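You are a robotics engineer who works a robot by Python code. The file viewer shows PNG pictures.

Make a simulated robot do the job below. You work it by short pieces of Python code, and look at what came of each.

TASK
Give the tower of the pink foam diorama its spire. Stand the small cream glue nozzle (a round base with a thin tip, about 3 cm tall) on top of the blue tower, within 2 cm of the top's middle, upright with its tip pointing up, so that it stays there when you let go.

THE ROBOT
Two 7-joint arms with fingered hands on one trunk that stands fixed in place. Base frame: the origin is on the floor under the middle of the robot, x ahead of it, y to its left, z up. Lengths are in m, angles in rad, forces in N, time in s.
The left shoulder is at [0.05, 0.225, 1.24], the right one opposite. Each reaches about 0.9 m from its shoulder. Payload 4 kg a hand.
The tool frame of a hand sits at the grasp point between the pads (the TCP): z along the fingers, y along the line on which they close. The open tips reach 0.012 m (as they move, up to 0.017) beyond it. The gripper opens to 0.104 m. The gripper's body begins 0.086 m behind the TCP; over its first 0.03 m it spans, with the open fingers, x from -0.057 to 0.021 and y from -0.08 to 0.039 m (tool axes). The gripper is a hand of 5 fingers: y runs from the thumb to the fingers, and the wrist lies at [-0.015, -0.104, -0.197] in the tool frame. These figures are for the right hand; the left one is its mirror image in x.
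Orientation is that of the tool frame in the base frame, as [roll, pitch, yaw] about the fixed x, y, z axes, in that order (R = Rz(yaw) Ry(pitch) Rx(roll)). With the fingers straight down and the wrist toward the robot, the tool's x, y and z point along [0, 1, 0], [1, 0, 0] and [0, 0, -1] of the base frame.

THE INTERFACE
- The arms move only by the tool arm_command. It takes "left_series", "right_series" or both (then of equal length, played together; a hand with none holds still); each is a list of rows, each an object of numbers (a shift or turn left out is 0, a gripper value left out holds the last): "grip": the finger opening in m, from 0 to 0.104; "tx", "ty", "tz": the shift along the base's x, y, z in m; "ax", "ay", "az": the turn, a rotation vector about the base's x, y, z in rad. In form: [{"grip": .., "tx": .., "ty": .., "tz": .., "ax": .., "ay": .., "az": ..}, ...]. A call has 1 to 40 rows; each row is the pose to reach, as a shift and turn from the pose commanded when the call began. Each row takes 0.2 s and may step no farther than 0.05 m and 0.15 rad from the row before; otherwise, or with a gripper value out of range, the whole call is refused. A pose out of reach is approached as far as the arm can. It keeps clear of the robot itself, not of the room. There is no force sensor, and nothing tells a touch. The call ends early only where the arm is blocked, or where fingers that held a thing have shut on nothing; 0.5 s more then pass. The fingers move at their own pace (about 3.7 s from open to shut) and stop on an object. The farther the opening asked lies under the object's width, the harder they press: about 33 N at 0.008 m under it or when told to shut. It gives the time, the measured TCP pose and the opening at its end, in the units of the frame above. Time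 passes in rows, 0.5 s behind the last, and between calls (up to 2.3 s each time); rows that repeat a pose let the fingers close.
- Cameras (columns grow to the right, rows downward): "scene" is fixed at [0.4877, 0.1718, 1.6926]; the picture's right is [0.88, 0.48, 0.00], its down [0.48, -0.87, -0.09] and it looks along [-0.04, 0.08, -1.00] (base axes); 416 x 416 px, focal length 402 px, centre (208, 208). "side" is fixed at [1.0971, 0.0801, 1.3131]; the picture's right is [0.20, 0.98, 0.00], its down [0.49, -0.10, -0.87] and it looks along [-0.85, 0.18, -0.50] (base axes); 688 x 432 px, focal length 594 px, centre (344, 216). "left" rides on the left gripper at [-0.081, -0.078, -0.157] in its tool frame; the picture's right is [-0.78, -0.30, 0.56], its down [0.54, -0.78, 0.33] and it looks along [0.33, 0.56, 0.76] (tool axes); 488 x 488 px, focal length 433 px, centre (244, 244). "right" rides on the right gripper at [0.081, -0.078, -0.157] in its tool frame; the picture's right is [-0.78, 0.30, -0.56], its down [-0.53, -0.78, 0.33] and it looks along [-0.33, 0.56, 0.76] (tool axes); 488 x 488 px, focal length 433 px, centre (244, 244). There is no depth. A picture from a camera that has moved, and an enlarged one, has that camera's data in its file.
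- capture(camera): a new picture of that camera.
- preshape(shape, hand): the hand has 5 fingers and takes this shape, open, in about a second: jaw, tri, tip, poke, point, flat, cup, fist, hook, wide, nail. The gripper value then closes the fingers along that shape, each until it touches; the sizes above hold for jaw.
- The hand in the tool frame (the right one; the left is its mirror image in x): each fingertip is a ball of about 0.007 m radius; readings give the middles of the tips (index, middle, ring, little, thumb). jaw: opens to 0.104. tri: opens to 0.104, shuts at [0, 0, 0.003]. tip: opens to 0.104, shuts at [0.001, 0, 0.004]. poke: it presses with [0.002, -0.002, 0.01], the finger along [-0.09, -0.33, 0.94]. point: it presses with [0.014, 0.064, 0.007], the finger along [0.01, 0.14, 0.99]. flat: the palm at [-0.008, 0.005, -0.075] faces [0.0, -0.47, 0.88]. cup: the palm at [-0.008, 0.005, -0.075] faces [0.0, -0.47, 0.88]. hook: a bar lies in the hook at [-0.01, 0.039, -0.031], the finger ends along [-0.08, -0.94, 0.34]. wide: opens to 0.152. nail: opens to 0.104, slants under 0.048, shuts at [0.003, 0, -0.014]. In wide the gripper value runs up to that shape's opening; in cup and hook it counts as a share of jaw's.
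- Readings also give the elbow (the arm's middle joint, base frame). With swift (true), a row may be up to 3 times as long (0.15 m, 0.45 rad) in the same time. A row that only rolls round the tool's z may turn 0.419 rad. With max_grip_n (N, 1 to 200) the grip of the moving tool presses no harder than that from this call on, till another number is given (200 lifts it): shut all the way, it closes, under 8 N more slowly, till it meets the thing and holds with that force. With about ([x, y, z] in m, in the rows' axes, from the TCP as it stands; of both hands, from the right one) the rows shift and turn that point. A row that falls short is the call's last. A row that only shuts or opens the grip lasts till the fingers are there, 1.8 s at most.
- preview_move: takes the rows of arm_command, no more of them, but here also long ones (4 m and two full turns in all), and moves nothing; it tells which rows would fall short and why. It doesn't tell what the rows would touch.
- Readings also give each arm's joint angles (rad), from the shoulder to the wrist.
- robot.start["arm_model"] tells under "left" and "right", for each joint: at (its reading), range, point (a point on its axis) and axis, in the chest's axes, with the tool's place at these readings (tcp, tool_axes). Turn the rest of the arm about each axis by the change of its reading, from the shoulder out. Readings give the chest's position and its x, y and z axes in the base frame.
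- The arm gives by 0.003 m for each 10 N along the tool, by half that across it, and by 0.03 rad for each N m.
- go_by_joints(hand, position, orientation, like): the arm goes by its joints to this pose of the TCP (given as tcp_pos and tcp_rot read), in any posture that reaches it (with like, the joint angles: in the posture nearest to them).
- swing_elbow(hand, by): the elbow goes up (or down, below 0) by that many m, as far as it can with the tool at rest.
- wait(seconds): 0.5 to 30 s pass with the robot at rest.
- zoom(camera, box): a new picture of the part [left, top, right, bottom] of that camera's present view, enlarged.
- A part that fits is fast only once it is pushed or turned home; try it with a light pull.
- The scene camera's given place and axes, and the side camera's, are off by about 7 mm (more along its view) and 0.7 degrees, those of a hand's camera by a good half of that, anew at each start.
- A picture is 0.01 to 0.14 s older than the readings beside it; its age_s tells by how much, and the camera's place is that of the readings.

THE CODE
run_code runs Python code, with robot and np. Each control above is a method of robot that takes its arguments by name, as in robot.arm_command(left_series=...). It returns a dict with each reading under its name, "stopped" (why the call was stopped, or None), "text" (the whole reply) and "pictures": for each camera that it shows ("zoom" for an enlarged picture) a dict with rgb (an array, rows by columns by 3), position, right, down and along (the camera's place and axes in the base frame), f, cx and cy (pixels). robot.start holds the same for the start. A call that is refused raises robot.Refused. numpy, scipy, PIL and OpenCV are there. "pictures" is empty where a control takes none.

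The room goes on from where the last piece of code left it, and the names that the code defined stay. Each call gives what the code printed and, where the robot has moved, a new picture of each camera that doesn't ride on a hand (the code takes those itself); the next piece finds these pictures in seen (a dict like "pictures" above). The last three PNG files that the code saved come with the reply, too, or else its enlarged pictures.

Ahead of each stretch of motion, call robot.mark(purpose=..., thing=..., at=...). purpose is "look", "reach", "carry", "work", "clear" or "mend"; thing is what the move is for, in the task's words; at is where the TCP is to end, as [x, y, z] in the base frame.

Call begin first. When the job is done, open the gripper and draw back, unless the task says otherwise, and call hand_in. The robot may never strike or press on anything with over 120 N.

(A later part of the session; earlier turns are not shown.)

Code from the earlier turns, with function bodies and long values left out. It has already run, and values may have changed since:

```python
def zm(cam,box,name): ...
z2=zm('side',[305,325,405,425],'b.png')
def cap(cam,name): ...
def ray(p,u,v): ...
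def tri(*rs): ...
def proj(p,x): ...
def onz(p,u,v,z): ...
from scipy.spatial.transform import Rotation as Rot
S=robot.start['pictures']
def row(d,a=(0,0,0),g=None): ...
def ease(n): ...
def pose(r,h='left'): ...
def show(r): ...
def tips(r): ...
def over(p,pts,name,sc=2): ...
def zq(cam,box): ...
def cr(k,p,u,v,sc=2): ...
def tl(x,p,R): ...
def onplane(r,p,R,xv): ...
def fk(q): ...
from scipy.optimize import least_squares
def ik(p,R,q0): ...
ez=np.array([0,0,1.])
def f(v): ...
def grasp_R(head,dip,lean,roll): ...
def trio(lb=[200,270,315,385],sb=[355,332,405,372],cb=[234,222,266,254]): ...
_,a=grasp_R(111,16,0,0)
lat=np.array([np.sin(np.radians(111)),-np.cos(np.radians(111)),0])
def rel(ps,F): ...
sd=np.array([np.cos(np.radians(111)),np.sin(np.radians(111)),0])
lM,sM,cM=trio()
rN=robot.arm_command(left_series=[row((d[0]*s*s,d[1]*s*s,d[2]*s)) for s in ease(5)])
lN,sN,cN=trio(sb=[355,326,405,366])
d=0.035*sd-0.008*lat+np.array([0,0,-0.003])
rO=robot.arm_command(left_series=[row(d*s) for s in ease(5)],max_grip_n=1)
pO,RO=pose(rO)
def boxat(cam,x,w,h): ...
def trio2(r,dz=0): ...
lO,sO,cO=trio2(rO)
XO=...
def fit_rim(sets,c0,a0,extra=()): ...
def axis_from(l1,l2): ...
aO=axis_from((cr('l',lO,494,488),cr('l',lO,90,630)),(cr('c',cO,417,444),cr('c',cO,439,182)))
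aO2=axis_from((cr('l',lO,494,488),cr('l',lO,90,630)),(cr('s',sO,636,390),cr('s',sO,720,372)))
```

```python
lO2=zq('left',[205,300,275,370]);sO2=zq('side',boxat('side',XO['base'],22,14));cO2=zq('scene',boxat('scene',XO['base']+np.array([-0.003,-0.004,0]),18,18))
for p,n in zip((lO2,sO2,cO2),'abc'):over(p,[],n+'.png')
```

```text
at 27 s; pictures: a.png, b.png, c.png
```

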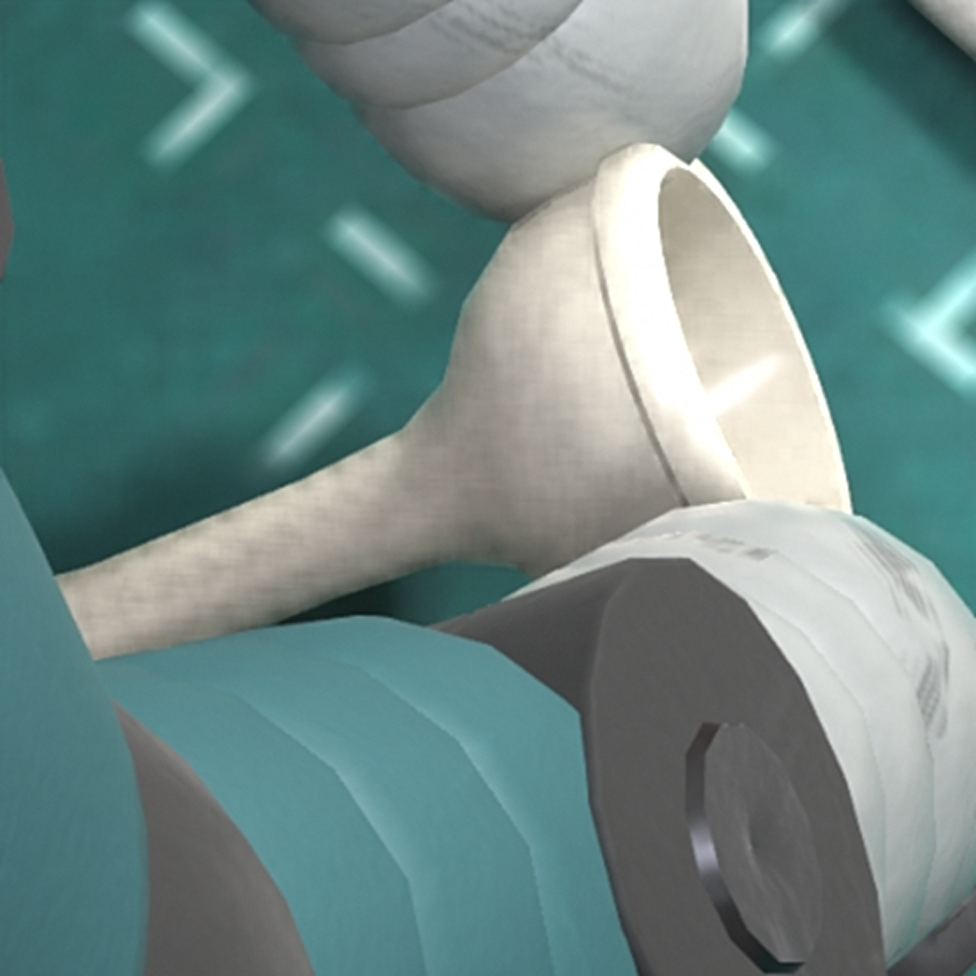

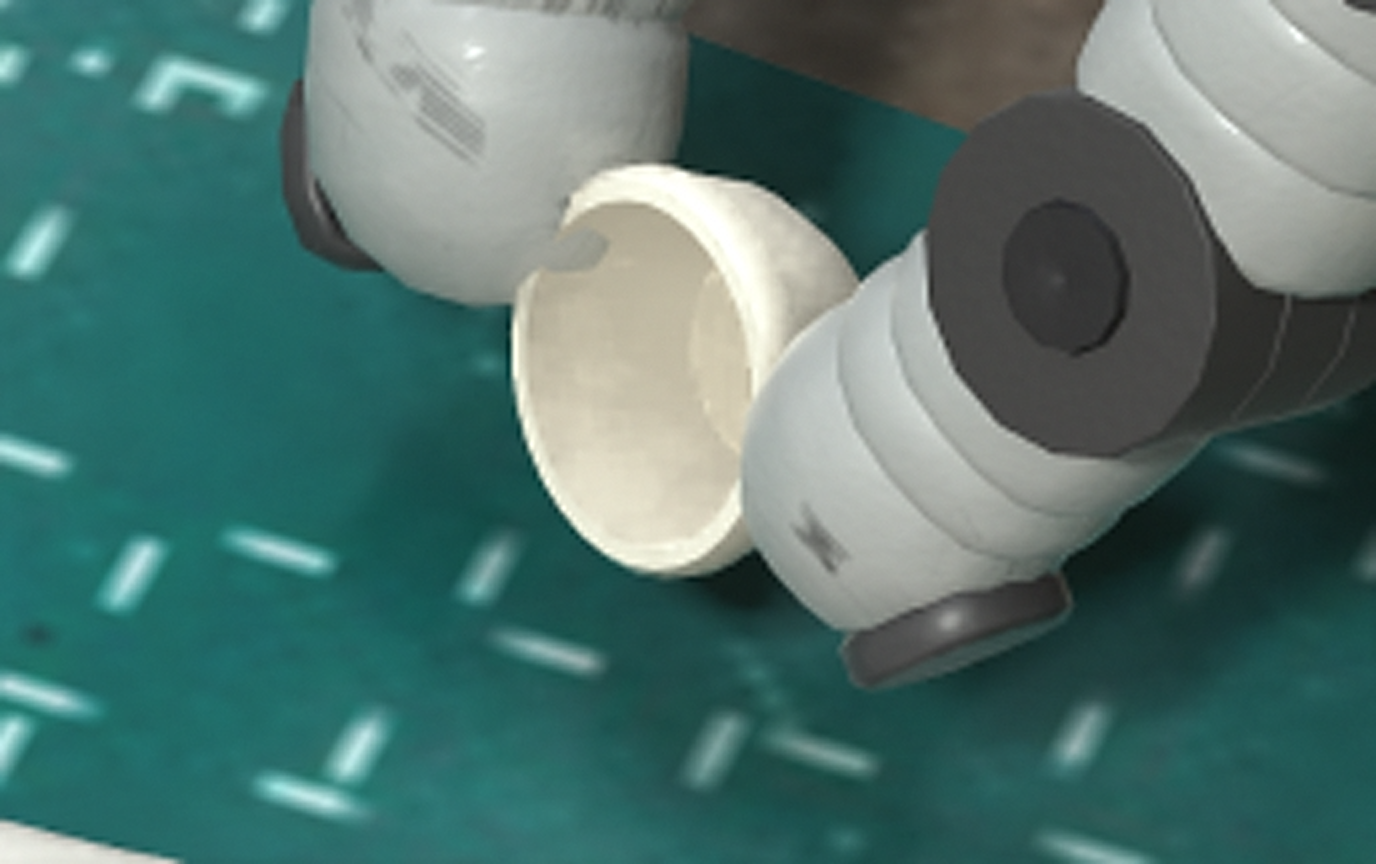

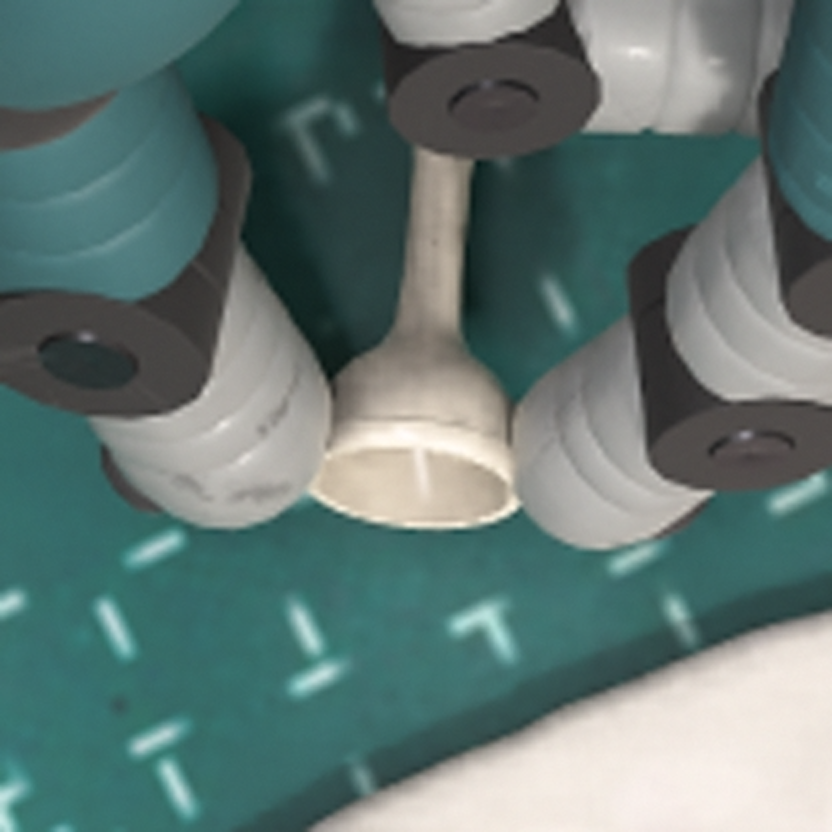

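```python
sets=[('l',lO2,[(675,166),(659,195),(664,260),(686,340),(716,420),(746,490),(700,182),(745,240),(785,315),(820,405),(840,495)]),
('s',sO2,[(620,201),(670,218),(715,262),(743,325),(750,385),(735,490),(700,532),(655,545),(600,520),(555,455),(532,380),(530,320),(585,212)]),
('c',cO2,[(324,476),(350,453),(410,446),(470,459),(507,493),(480,515),(420,520),(360,506)])]
def fit_rim(sets,c0,a0,lines):
    rays=[(j,cr(k,p,*u)) for j,(k,p,us) in enumerate(sets) for u in us]
    th=np.linspace(0,2*np.pi,1440)
    def f(v):
        a=a0+v[:3];a=a/np.linalg.norm(a);out=[v[:3]@a0*0.01]
        u=np.cross(a,[1,0.2,0.1]);u/=np.linalg.norm(u);w=np.cross(a,u)
        ring=(0.007+v[3]*0.01)*(np.outer(np.cos(th),u)+np.outer(np.sin(th),w))
        for j,(o,d) in rays:
            c=c0+v[4+3*j:7+3*j]*0.01;out.append(np.linalg.norm(np.cross(ring+c-o,d),axis=1).min())
        for j,(o,d) in lines:
            c=c0+v[4+3*j:7+3*j]*0.01;n=np.cross(a,d);out.append((c-o)@n/np.linalg.norm(n))
        return np.r_[out,0.0002*v[4:]]*1000
    s=least_squares(f,np.zeros(4+3*len(sets)));a=a0+s.x[:3];return a/np.linalg.norm(a),s
aO,s=fit_rim(sets,XO['base'],a,[(0,cr('l',lO2,255,548)),(2,cr('c',cO2,442,165))])
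print(aO,np.degrees(np.arcsin(aO[2])),0.007+s.x[3]*0.01,np.abs(s.fun).max())
aT=RO.T@aO;bT=RO.T@(tri(cr('l',lO,494,488),cr('s',sO,636,390))[0]-pO);print('tool axis',aT,'base',bT)
def align(u,v):
    c=np.cross(u,v);return Rot.from_rotvec(c/np.linalg.norm(c)*np.arctan2(np.linalg.norm(c),u@v)).as_matrix()
R1=align(aO,ez)@RO
hd=np.arctan2(R1[1,2],R1[0,2])
Rf=Rot.from_rotvec(ez*(np.radians(5)-hd)).as_matrix()@R1;print(Rf.T.round(3))
av=Rot.from_matrix(Rf@RO.T).as_rotvec();print(av,np.linalg.norm(av))
TOP=np.array([0.6367,0.1868,0.8775])
goal=TOP+ez*0.012-Rf@bT;d=goal-pO
n=21;t=np.arange(1,n+1)/n
def trap(t,r=0.2):
    t=np.clip(t,0,1);v=1/(1-r)
    return np.where(t<r,v*t*t/(2*r),np.where(t>1-r,1-v*(1-t)**2/(2*r),v*(t-r/2)))
sr=trap(t*n/18);sp=ease(n)
c1=np.array([0,0,0.11]);c2=np.array([0.02,-0.016,d[2]+0.03])
rows=[];q=np.array(rO['left_joint angles'])
for s,k in zip(sp,sr):
    x=3*(1-s)**2*s*c1+3*(1-s)*s*s*c2+s**3*d;rows.append(row(x,av*k))
    R=Rot.from_rotvec(av*k).as_matrix()@RO;p=pO+x;q,e=ik(p,R,q);J=fk(q)[2]
    print(p.round(3),'cam',(p+R@[-.081,-.078,-.157]).round(3),'little',(p+R@[.058,.04,-.035])[2].round(3),'wrist',J[5].round(3),J[6][2].round(3),'elb',J[3].round(2))
print(robot.preview_move(left_series=rows)['text'])
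```

```text
[-0.34641884  0.88754842 -0.30372978] -17.681760946176233 0.00661044135524607 0.2741391242215686
tool axis [ 0.97601927  0.06254729 -0.20850471] base [-0.00092448 -0.00163399  0.00542636]
[[ 0.202  0.082  0.976]
 [ 0.1   -0.993  0.063]
 [ 0.974  0.085 -0.209]]
[ 1.79785628 -1.02736022 -1.17711757] 2.381882031065523
[0.535 0.267 0.808] cam [0.453 0.236 0.98 ] little 0.812 wrist [0.386 0.318 0.967] 0.93 elb [0.07 0.42 0.95]
[0.535 0.267 0.814] cam [0.447 0.23  0.982] little 0.823 wrist [0.383 0.315 0.971] 0.935 elb [0.07 0.43 0.95]
[0.535 0.267 0.823] cam [0.437 0.221 0.983] little 0.839 wrist [0.378 0.311 0.976] 0.943 elb [0.07 0.43 0.96]
[0.535 0.267 0.834] cam [0.423 0.211 0.98 ] little 0.86 wrist [0.371 0.305 0.981] 0.95 elb [0.07 0.44 0.96]
[0.536 0.266 0.847] cam [0.409 0.202 0.977] little 0.883 wrist [0.365 0.3   0.986] 0.958 elb [0.07 0.45 0.97]
[0.538 0.265 0.859] cam [0.396 0.197 0.972] little 0.905 wrist [0.359 0.296 0.991] 0.966 elb [0.07 0.45 0.98]
[0.54  0.263 0.871] cam [0.385 0.195 0.965] little 0.926 wrist [0.355 0.294 0.994] 0.971 elb [0.07 0.46 0.98]
[0.542 0.261 0.882] cam [0.376 0.195 0.955] little 0.944 wrist [0.352 0.292 0.995] 0.976 elb [0.07 0.47 0.99]
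[0.546 0.258 0.891] cam [0.371 0.198 0.944] little 0.959 wrist [0.35  0.291 0.994] 0.978 elb [0.08 0.47 0.99]
[0.552 0.253 0.898] cam [0.368 0.203 0.932] little 0.971 wrist [0.351 0.291 0.991] 0.977 elb [0.08 0.48 1.  ]
[0.558 0.248 0.903] cam [0.369 0.21  0.918] little 0.98 wrist [0.355 0.291 0.987] 0.975 elb [0.08 0.48 1.  ]
[0.565 0.242 0.906] cam [0.374 0.219 0.903] little 0.984 wrist [0.36  0.292 0.981] 0.971 elb [0.09 0.48 1.01]
[0.574 0.235 0.907] cam [0.381 0.229 0.889] little 0.985 wrist [0.368 0.292 0.974] 0.965 elb [0.1  0.48 1.01]
[0.583 0.227 0.907] cam [0.393 0.239 0.875] little 0.983 wrist [0.378 0.293 0.966] 0.959 elb [0.11 0.48 1.01]
[0.592 0.219 0.905] cam [0.407 0.25  0.863] little 0.978 wrist [0.389 0.294 0.959] 0.952 elb [0.12 0.48 1.01]
[0.602 0.21  0.902] cam [0.421 0.256 0.854] little 0.972 wrist [0.401 0.293 0.953] 0.946 elb [0.13 0.47 1.01]
[0.611 0.202 0.899] cam [0.433 0.257 0.849] little 0.966 wrist [0.411 0.289 0.949] 0.942 elb [0.14 0.47 1.  ]
[0.62  0.195 0.896] cam [0.442 0.253 0.845] little 0.963 wrist [0.42  0.284 0.945] 0.938 elb [0.15 0.46 1.  ]
[0.626 0.19  0.894] cam [0.449 0.247 0.843] little 0.96 wrist [0.426 0.278 0.943] 0.936 elb [0.15 0.46 1.  ]
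[0.63  0.186 0.892] cam [0.453 0.244 0.841] little 0.959 wrist [0.431 0.274 0.941] 0.934 elb [0.16 0.45 1.  ]
[0.632 0.185 0.892] cam [0.455 0.242 0.84 ] little 0.958 wrist [0.432 0.273 0.941] 0.934 elb [0.16 0.45 1.  ]
every row is in reach
left fingertips at the last pose, as now bent (base frame): [[0.638, 0.173, 0.891], [0.585, 0.185, 0.91], [0.581, 0.189, 0.928], [0.577, 0.191, 0.941], [0.634, 0.199, 0.89]]
at 27 s; pictures: scene, side
```

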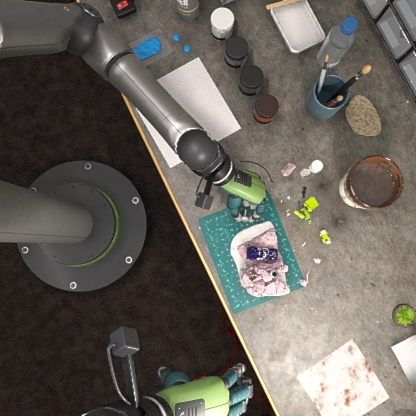

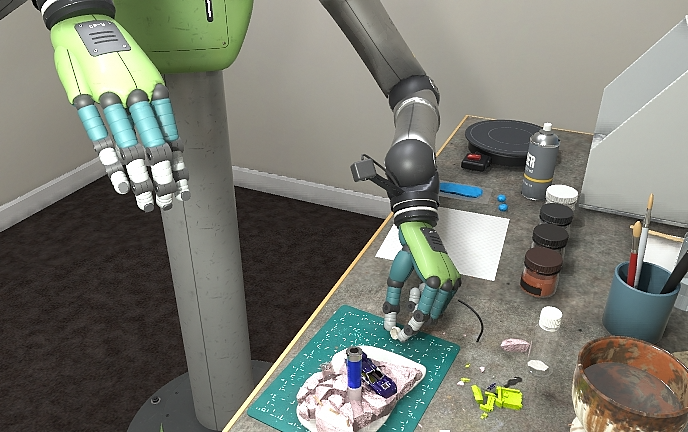

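```python
Rf=Rot.from_rotvec(ez*(np.radians(15)-hd)).as_matrix()@R1
av=Rot.from_matrix(Rf@RO.T).as_rotvec()
goal=TOP+ez*0.013-Rf@bT;d=goal-pO
n=22;t=np.arange(1,n+1)/n;sr=trap(t*n/20);sp=ease(n)
print(np.diff(np.r_[0,sr]).max()*np.linalg.norm(av))
c2=np.array([0.02,-0.016,d[2]+0.03])
rows=[row(3*(1-s)**2*s*c1+3*(1-s)*s*s*c2+s**3*d,av*k) for s,k in zip(sp,sr)]
robot.mark(purpose='carry',thing='cream glue nozzle',at=(goal-ez*0.011).tolist())
rP=robot.arm_command(left_series=rows);show(rP)
lP,sP,cP=trio(lb=[200,255,325,380],sb=[325,310,385,365],cb=[257,257,292,292])
```

```text
0.14362815786437566
stopped None
time 31.7
left_tcp_pos [0.6333, 0.1842, 0.892]
left_tcp_rot [2.841, -1.353, 0.571]
left_grip_width 0.01
left_fingertips [[-0.0007, 0.0133, 0.004], [0.0082, -0.004, -0.0503], [0.0245, -0.0072, -0.0573], [0.037, -0.0076, -0.0635], [-0.0004, -0.0138, 0.0032]]
left_joint angles [0.37, 0.695, -0.82, 1.709, -0.7, -0.318, 0.08]
left_elbow [0.1622, 0.4396, 0.9847]
at 32 s; pictures: scene, side, a.png, b.png, c.png
```

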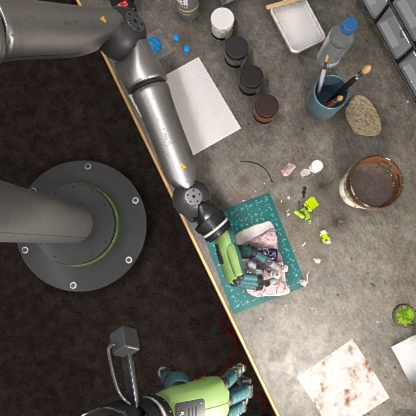

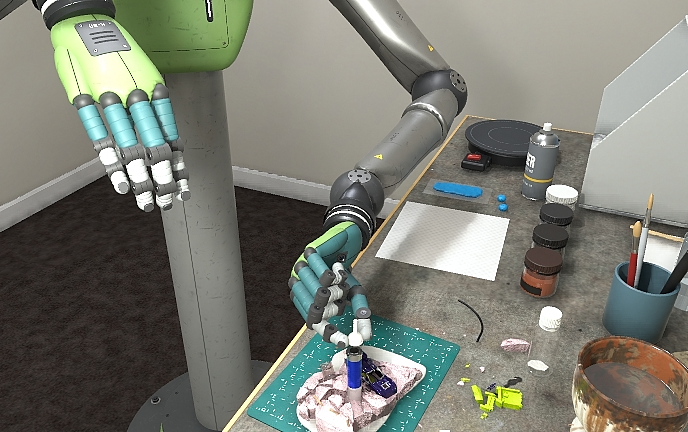

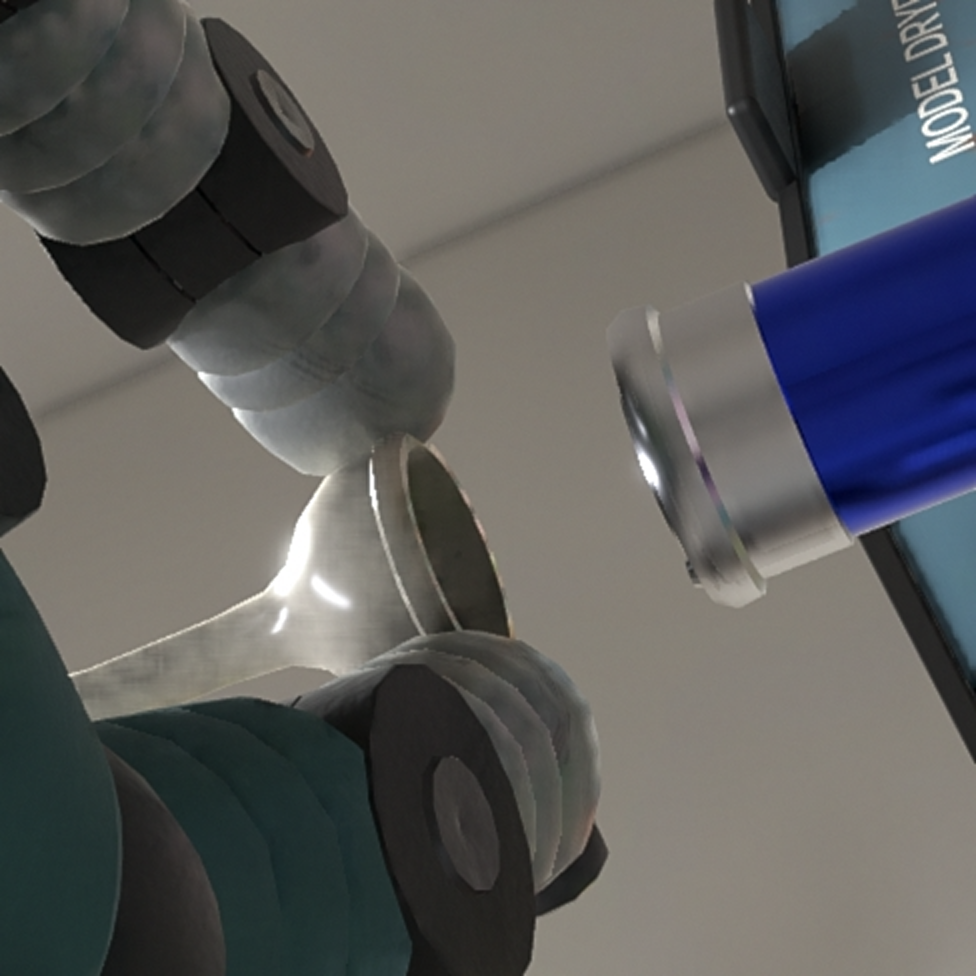

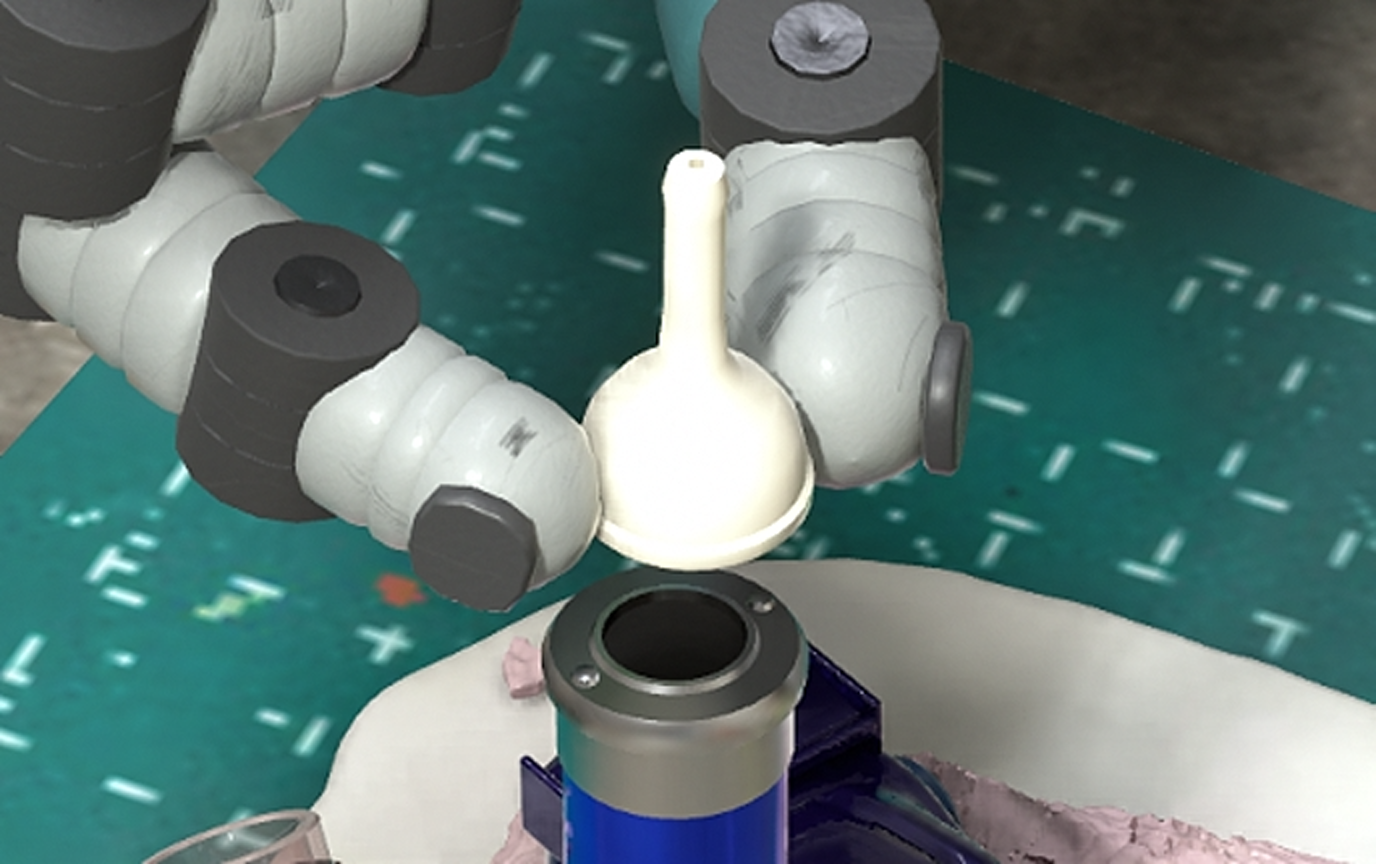

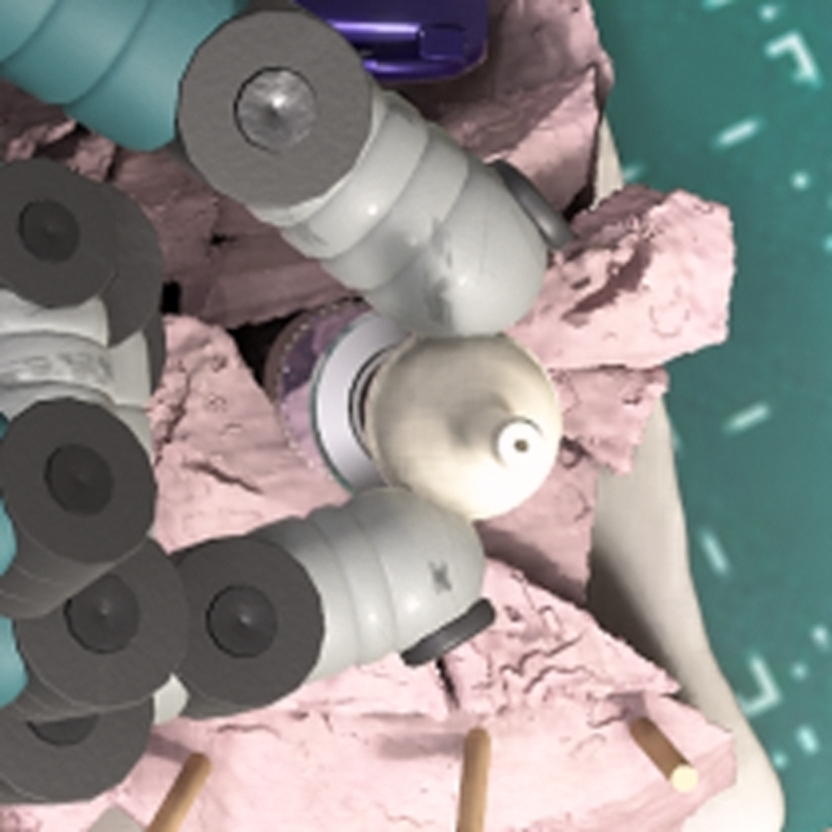

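```python
def meas(ps,F):
    X={}
    for n,us in F.items():
        rs=[cr(k,p,*u) for k,p,u in zip('lsc',ps,us) if u is not None]
        X[n],e=tri(*rs);X[n+'_sc']=tri(*rs[-2:])[0];print(n,X[n],e,X[n+'_sc'])
    return X
XP=meas((lP,sP,cP),{'top':((657,462),(675,634),(417,409)),'base':((457,571),(697,490),(463,424)),'tip':(None,(695,162),(521,445)),'i':((338,361),(497,490),(399,572)),'t':((462,765),(838,380),(456,250))})
print('off',XP['base']-XP['top'],XP['base_sc']-XP['top_sc'],'axis',XP['tip_sc']-XP['base_sc'],'fingers',XP['i']-XP['base'],XP['t']-XP['base'])
print('tower axis',axis_from((cr('l',lP,657,462),cr('l',lP,975,345)),(cr('s',z2,341,109,1),cr('s',z2,342,262,1))))
```

```text
top [0.6365 0.1889 0.8766] [0.0008, 0.0017, 0.0022] [0.6367 0.1891 0.8777]
base [0.638  0.1898 0.8901] [0.0008, 0.0017, 0.0017] [0.6381 0.1898 0.8915]
tip [0.6377 0.1897 0.9191] [0.0018, 0.0018] [0.6377 0.1897 0.9191]
i [0.6384 0.1762 0.8928] [0.001, 0.0019, 0.002] [0.6387 0.1764 0.8944]
t [0.6305 0.2012 0.8915] [0.0013, 0.0016, 0.0026] [0.6306 0.2017 0.8925]
off [0.0015 0.0009 0.0135] [0.0014 0.0007 0.0138] axis [-4.00e-04 -1.00e-04  2.76e-02] fingers [ 0.0004 -0.0136  0.0027] [-0.0075  0.0114  0.0014]
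tower axis [ 0.17055014 -0.05169684  0.98399191]
at 32 s; pictures: none, as the robot has not moved
```

```python
d=np.array([-0.0017,-0.0004,-0.0108])
pP,RP=pose(rP)
robot.mark(purpose='carry',thing='cream glue nozzle',at=(pP+d).tolist())
rQ=robot.arm_command(left_series=[row((d[0]*min(1,1.5*s),d[1]*min(1,1.5*s),d[2]*s)) for s in ease(5)]);show(rQ)
BX=dict(lb=[215,280,305,370],sb=[331,322,379,362],cb=[259,259,290,290])
lQ,sQ,cQ=trio(**BX)
```

```text
stopped None
time 32.9
left_tcp_pos [0.631, 0.1827, 0.8821]
left_tcp_rot [2.842, -1.353, 0.568]
left_grip_width 0.01
left_fingertips [[-0.0007, 0.0133, 0.004], [0.0082, -0.004, -0.0503], [0.0245, -0.0072, -0.0573], [0.037, -0.0076, -0.0635], [-0.0004, -0.0138, 0.0032]]
left_joint angles [0.339, 0.672, -0.792, 1.689, -0.742, -0.293, 0.091]
left_elbow [0.1552, 0.4331, 0.9767]
at 33 s; pictures: scene, side, a.png, b.png, c.png
```

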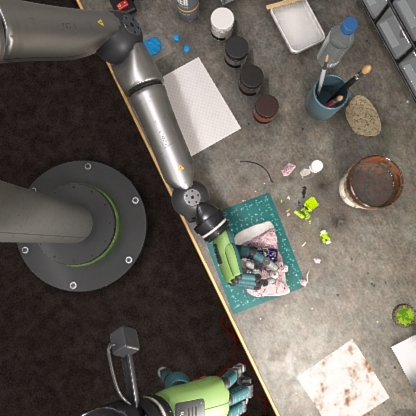

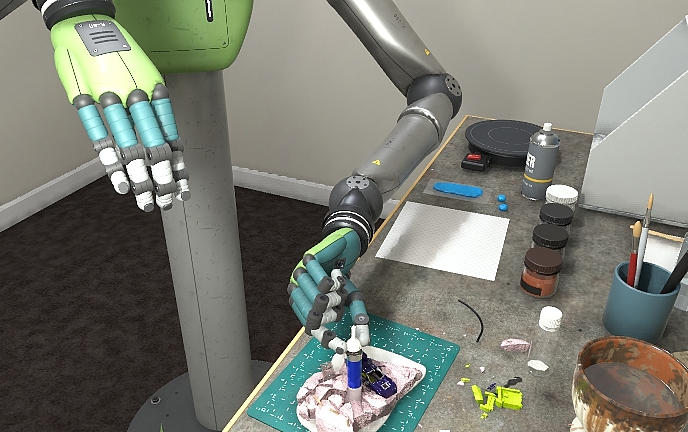

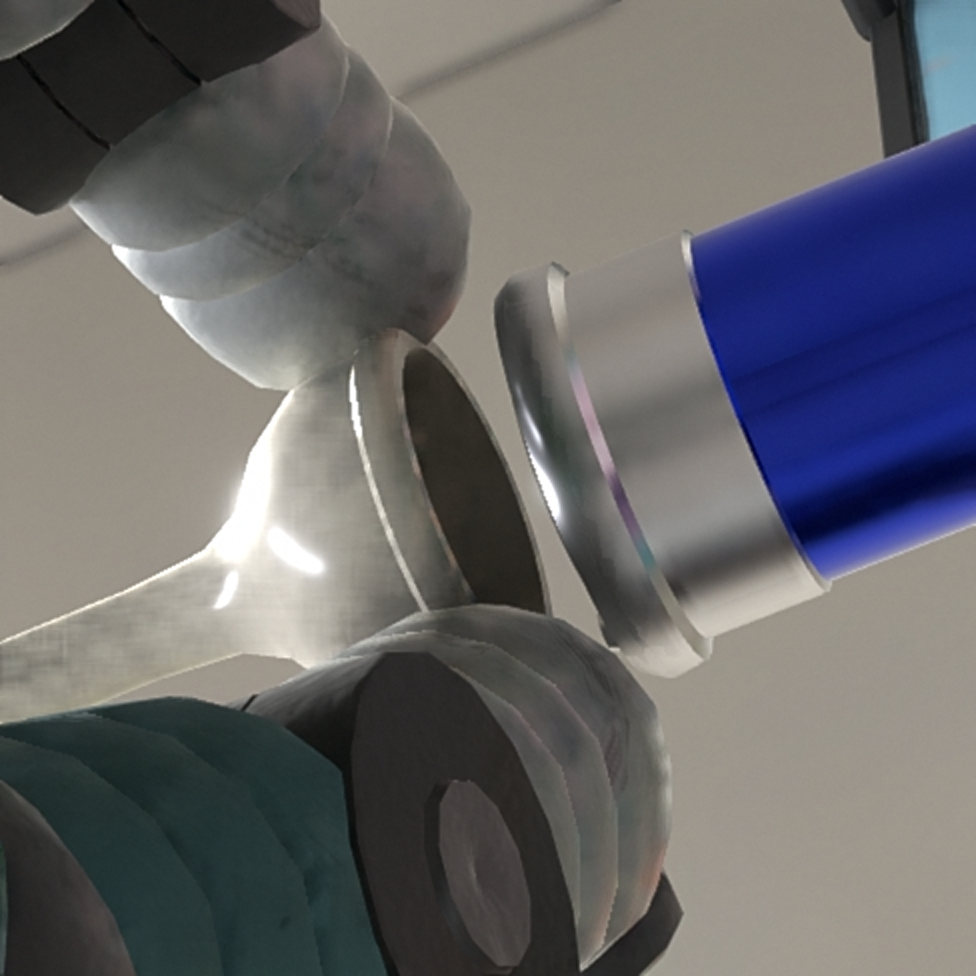

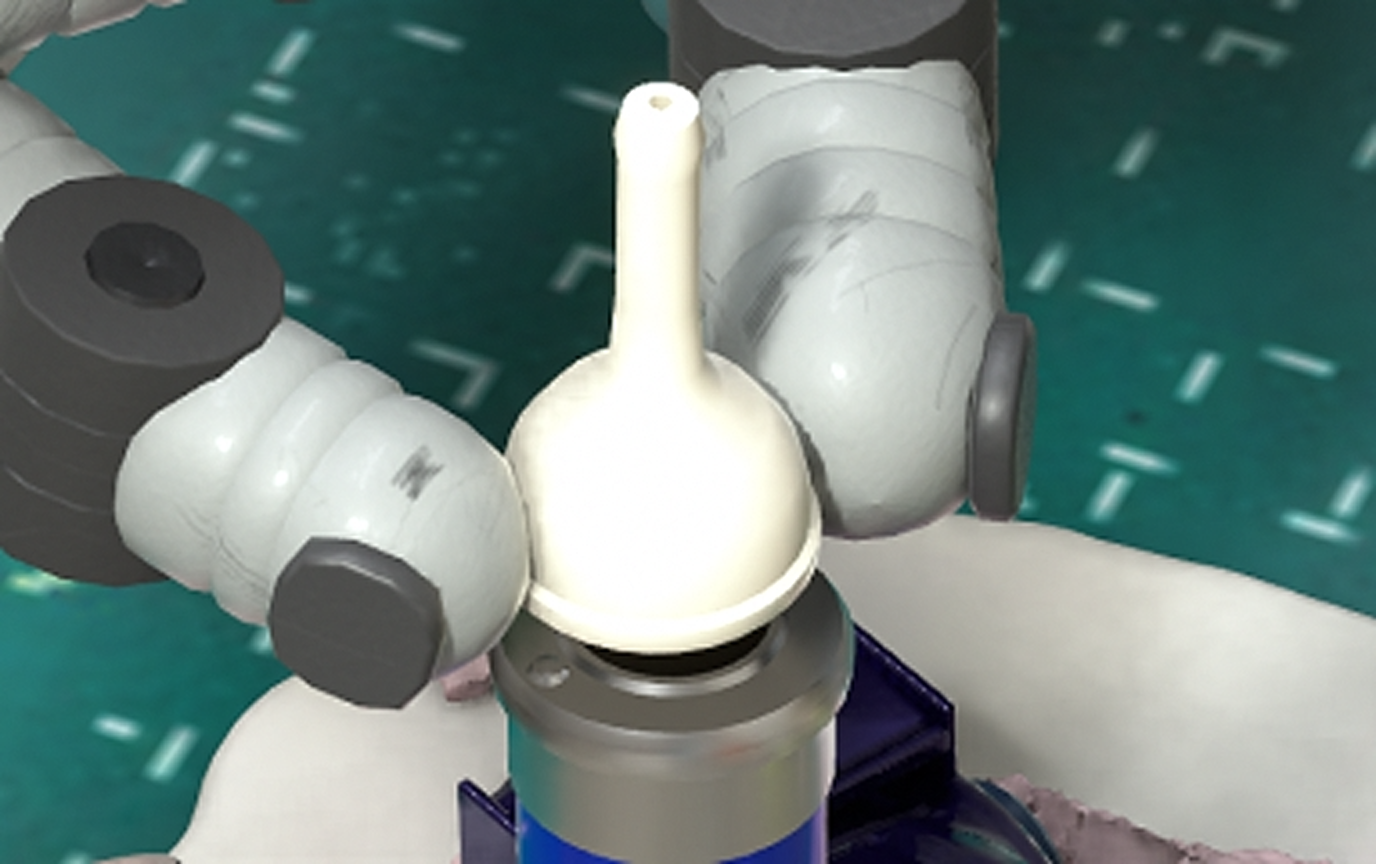

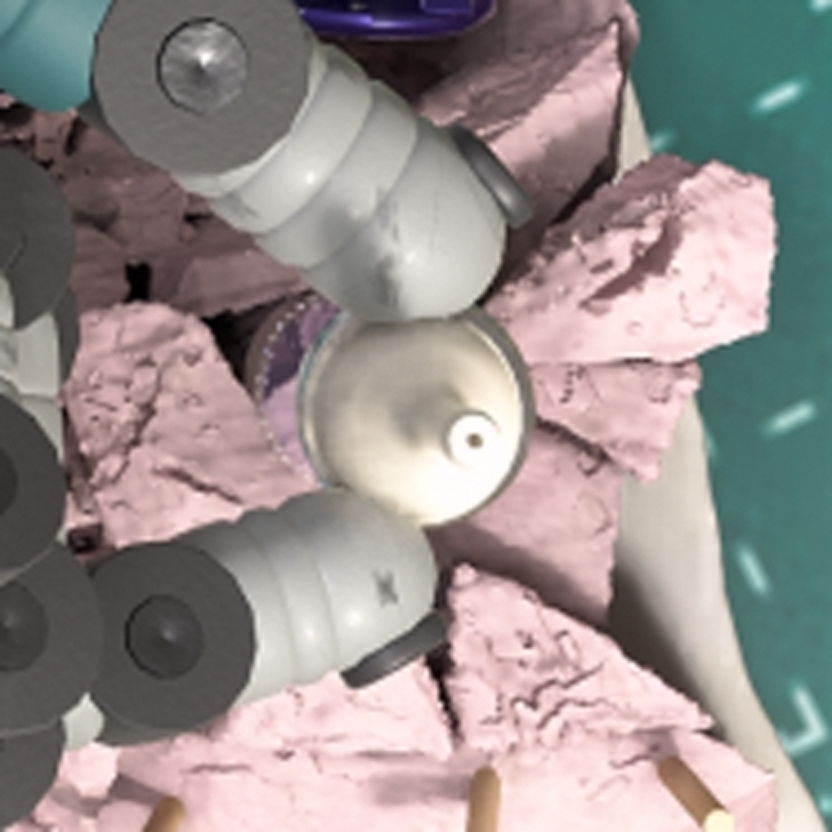

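```python
XQ=meas((lQ,sQ,cQ),{'top':((578,478),(672,612),(417,408)),'base':((475,518),(662,548),(411,417))})
print(XQ['base']-XQ['top'])
d=np.array([0.0004,0.0009,-0.0016])
rR=robot.arm_command(left_series=[row(d*s) for s in ease(2)]);show(rR)
lR,sR,cR=trio(**BX)
```

```text
top [0.6364 0.1889 0.8755] [0.0015, 0.002, 0.0023] [0.6367 0.1891 0.8777]
base [0.6358 0.1884 0.8796] [0.001, 0.0018, 0.0018] [0.636  0.1885 0.8813]
[-0.0006 -0.0005  0.0041]
stopped None
time 33.7
left_tcp_pos [0.6328, 0.1856, 0.8806]
left_tcp_rot [2.842, -1.353, 0.568]
left_grip_width 0.0101
left_fingertips [[0.0007, 0.0124, 0.004], [0.0082, -0.004, -0.0503], [0.0245, -0.0072, -0.0573], [0.037, -0.0076, -0.0635], [-0.0004, -0.0138, 0.0032]]
left_joint angles [0.332, 0.667, -0.784, 1.682, -0.752, -0.284, 0.094]
left_elbow [0.1545, 0.4317, 0.9765]
at 34 s; pictures: scene, side, a.png, b.png, c.png
```

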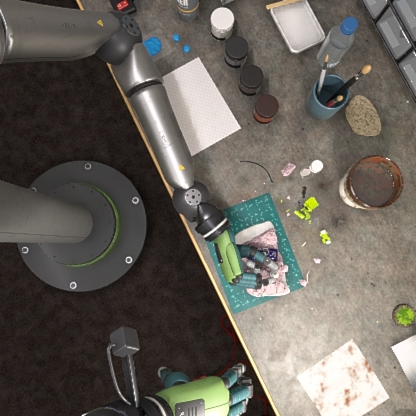

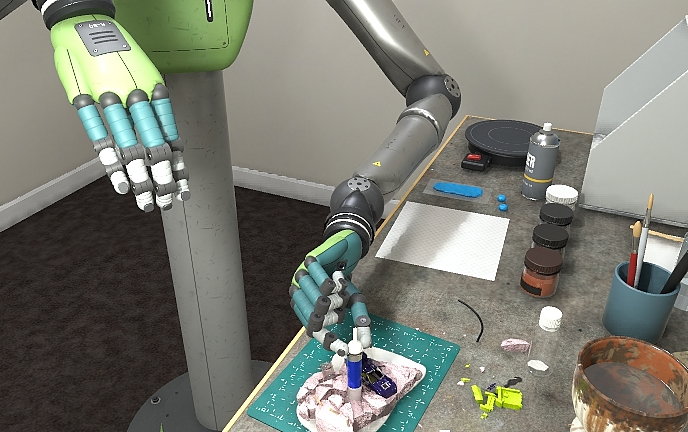

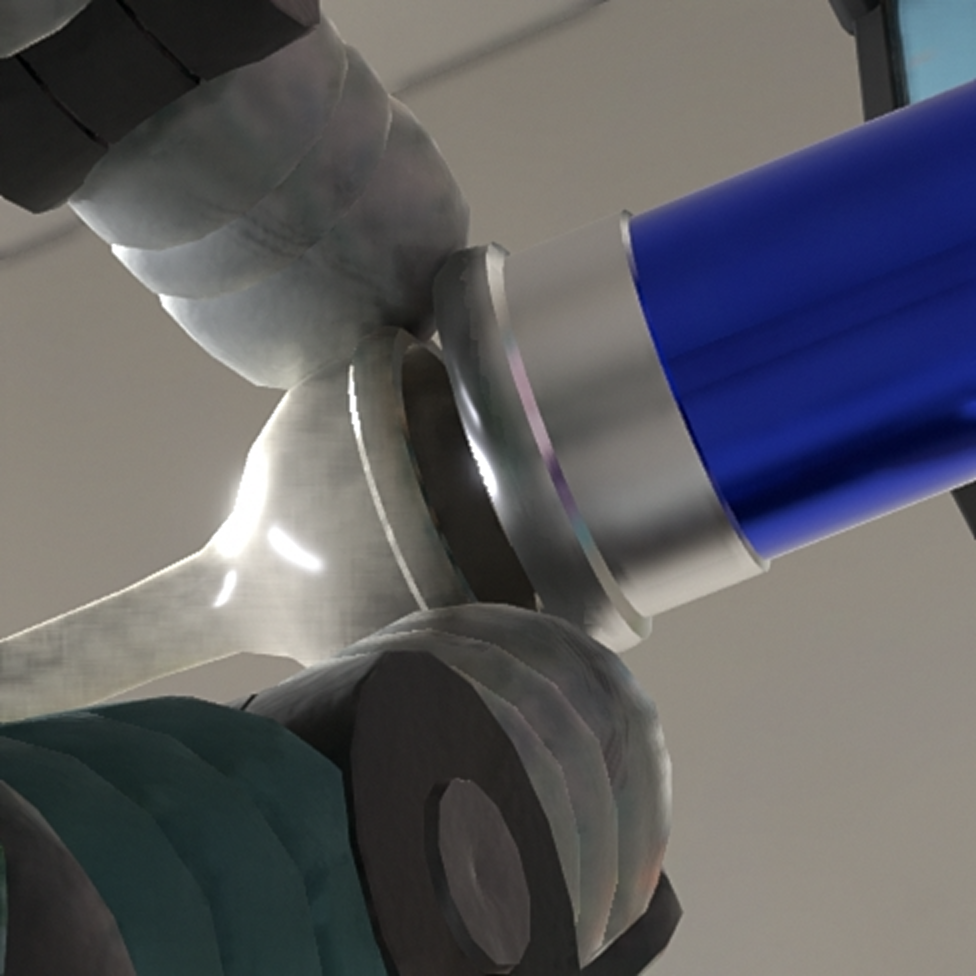

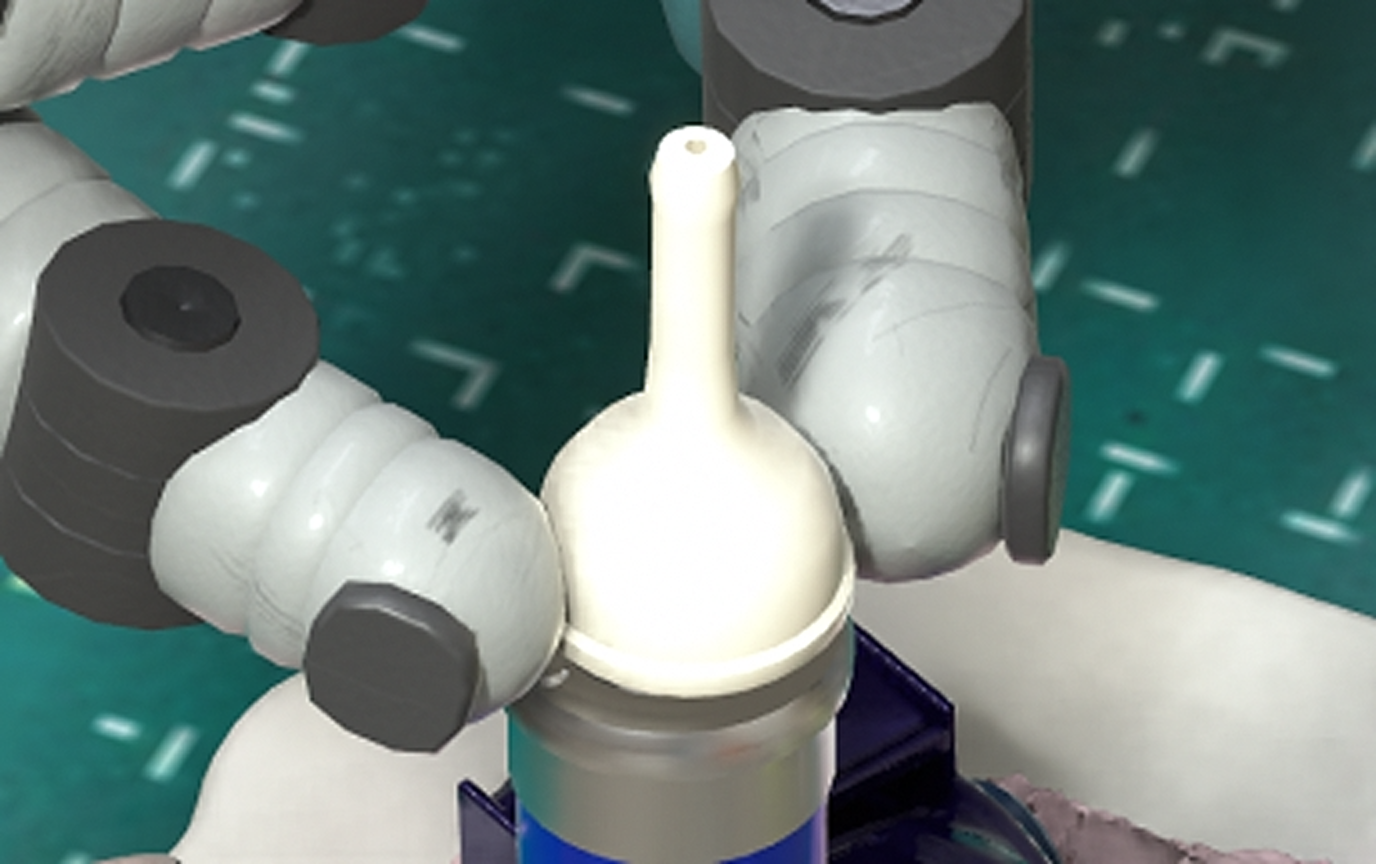

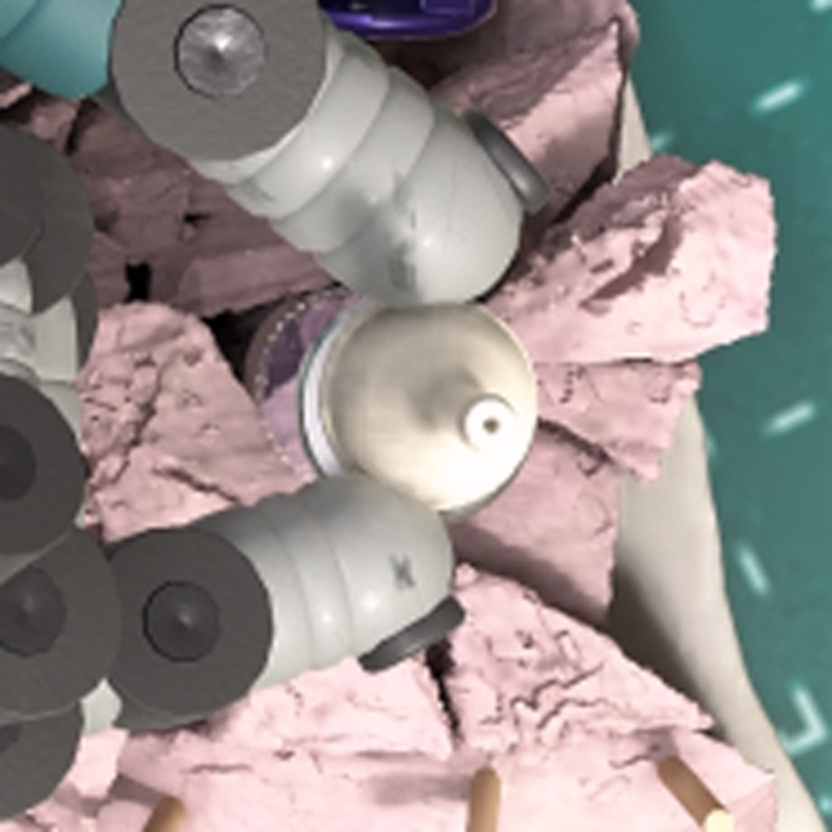

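```python
pR,RR=pose(rR)
robot.mark(purpose='clear',thing='cream glue nozzle',at=pR.tolist())
rS=robot.arm_command(left_series=[row((0,0,0),g=g) for g in (0.0135,0.017,0.022,0.034)]);show(rS)
lS,sS,cS=trio(**BX)
```

```text
stopped None
time 35.8
left_tcp_pos [0.6328, 0.1855, 0.8805]
left_tcp_rot [2.842, -1.353, 0.568]
left_grip_width 0.0348
left_fingertips [[0.0004, 0.0248, 0.0046], [0.0082, -0.0035, -0.0468], [0.0256, -0.0074, -0.0556], [0.0358, -0.0082, -0.062], [0.0006, -0.0256, 0.0026]]
left_joint angles [0.332, 0.667, -0.784, 1.682, -0.75, -0.284, 0.094]
left_elbow [0.1545, 0.4317, 0.9765]
at 36 s; pictures: scene, side, a.png, b.png, c.png
```

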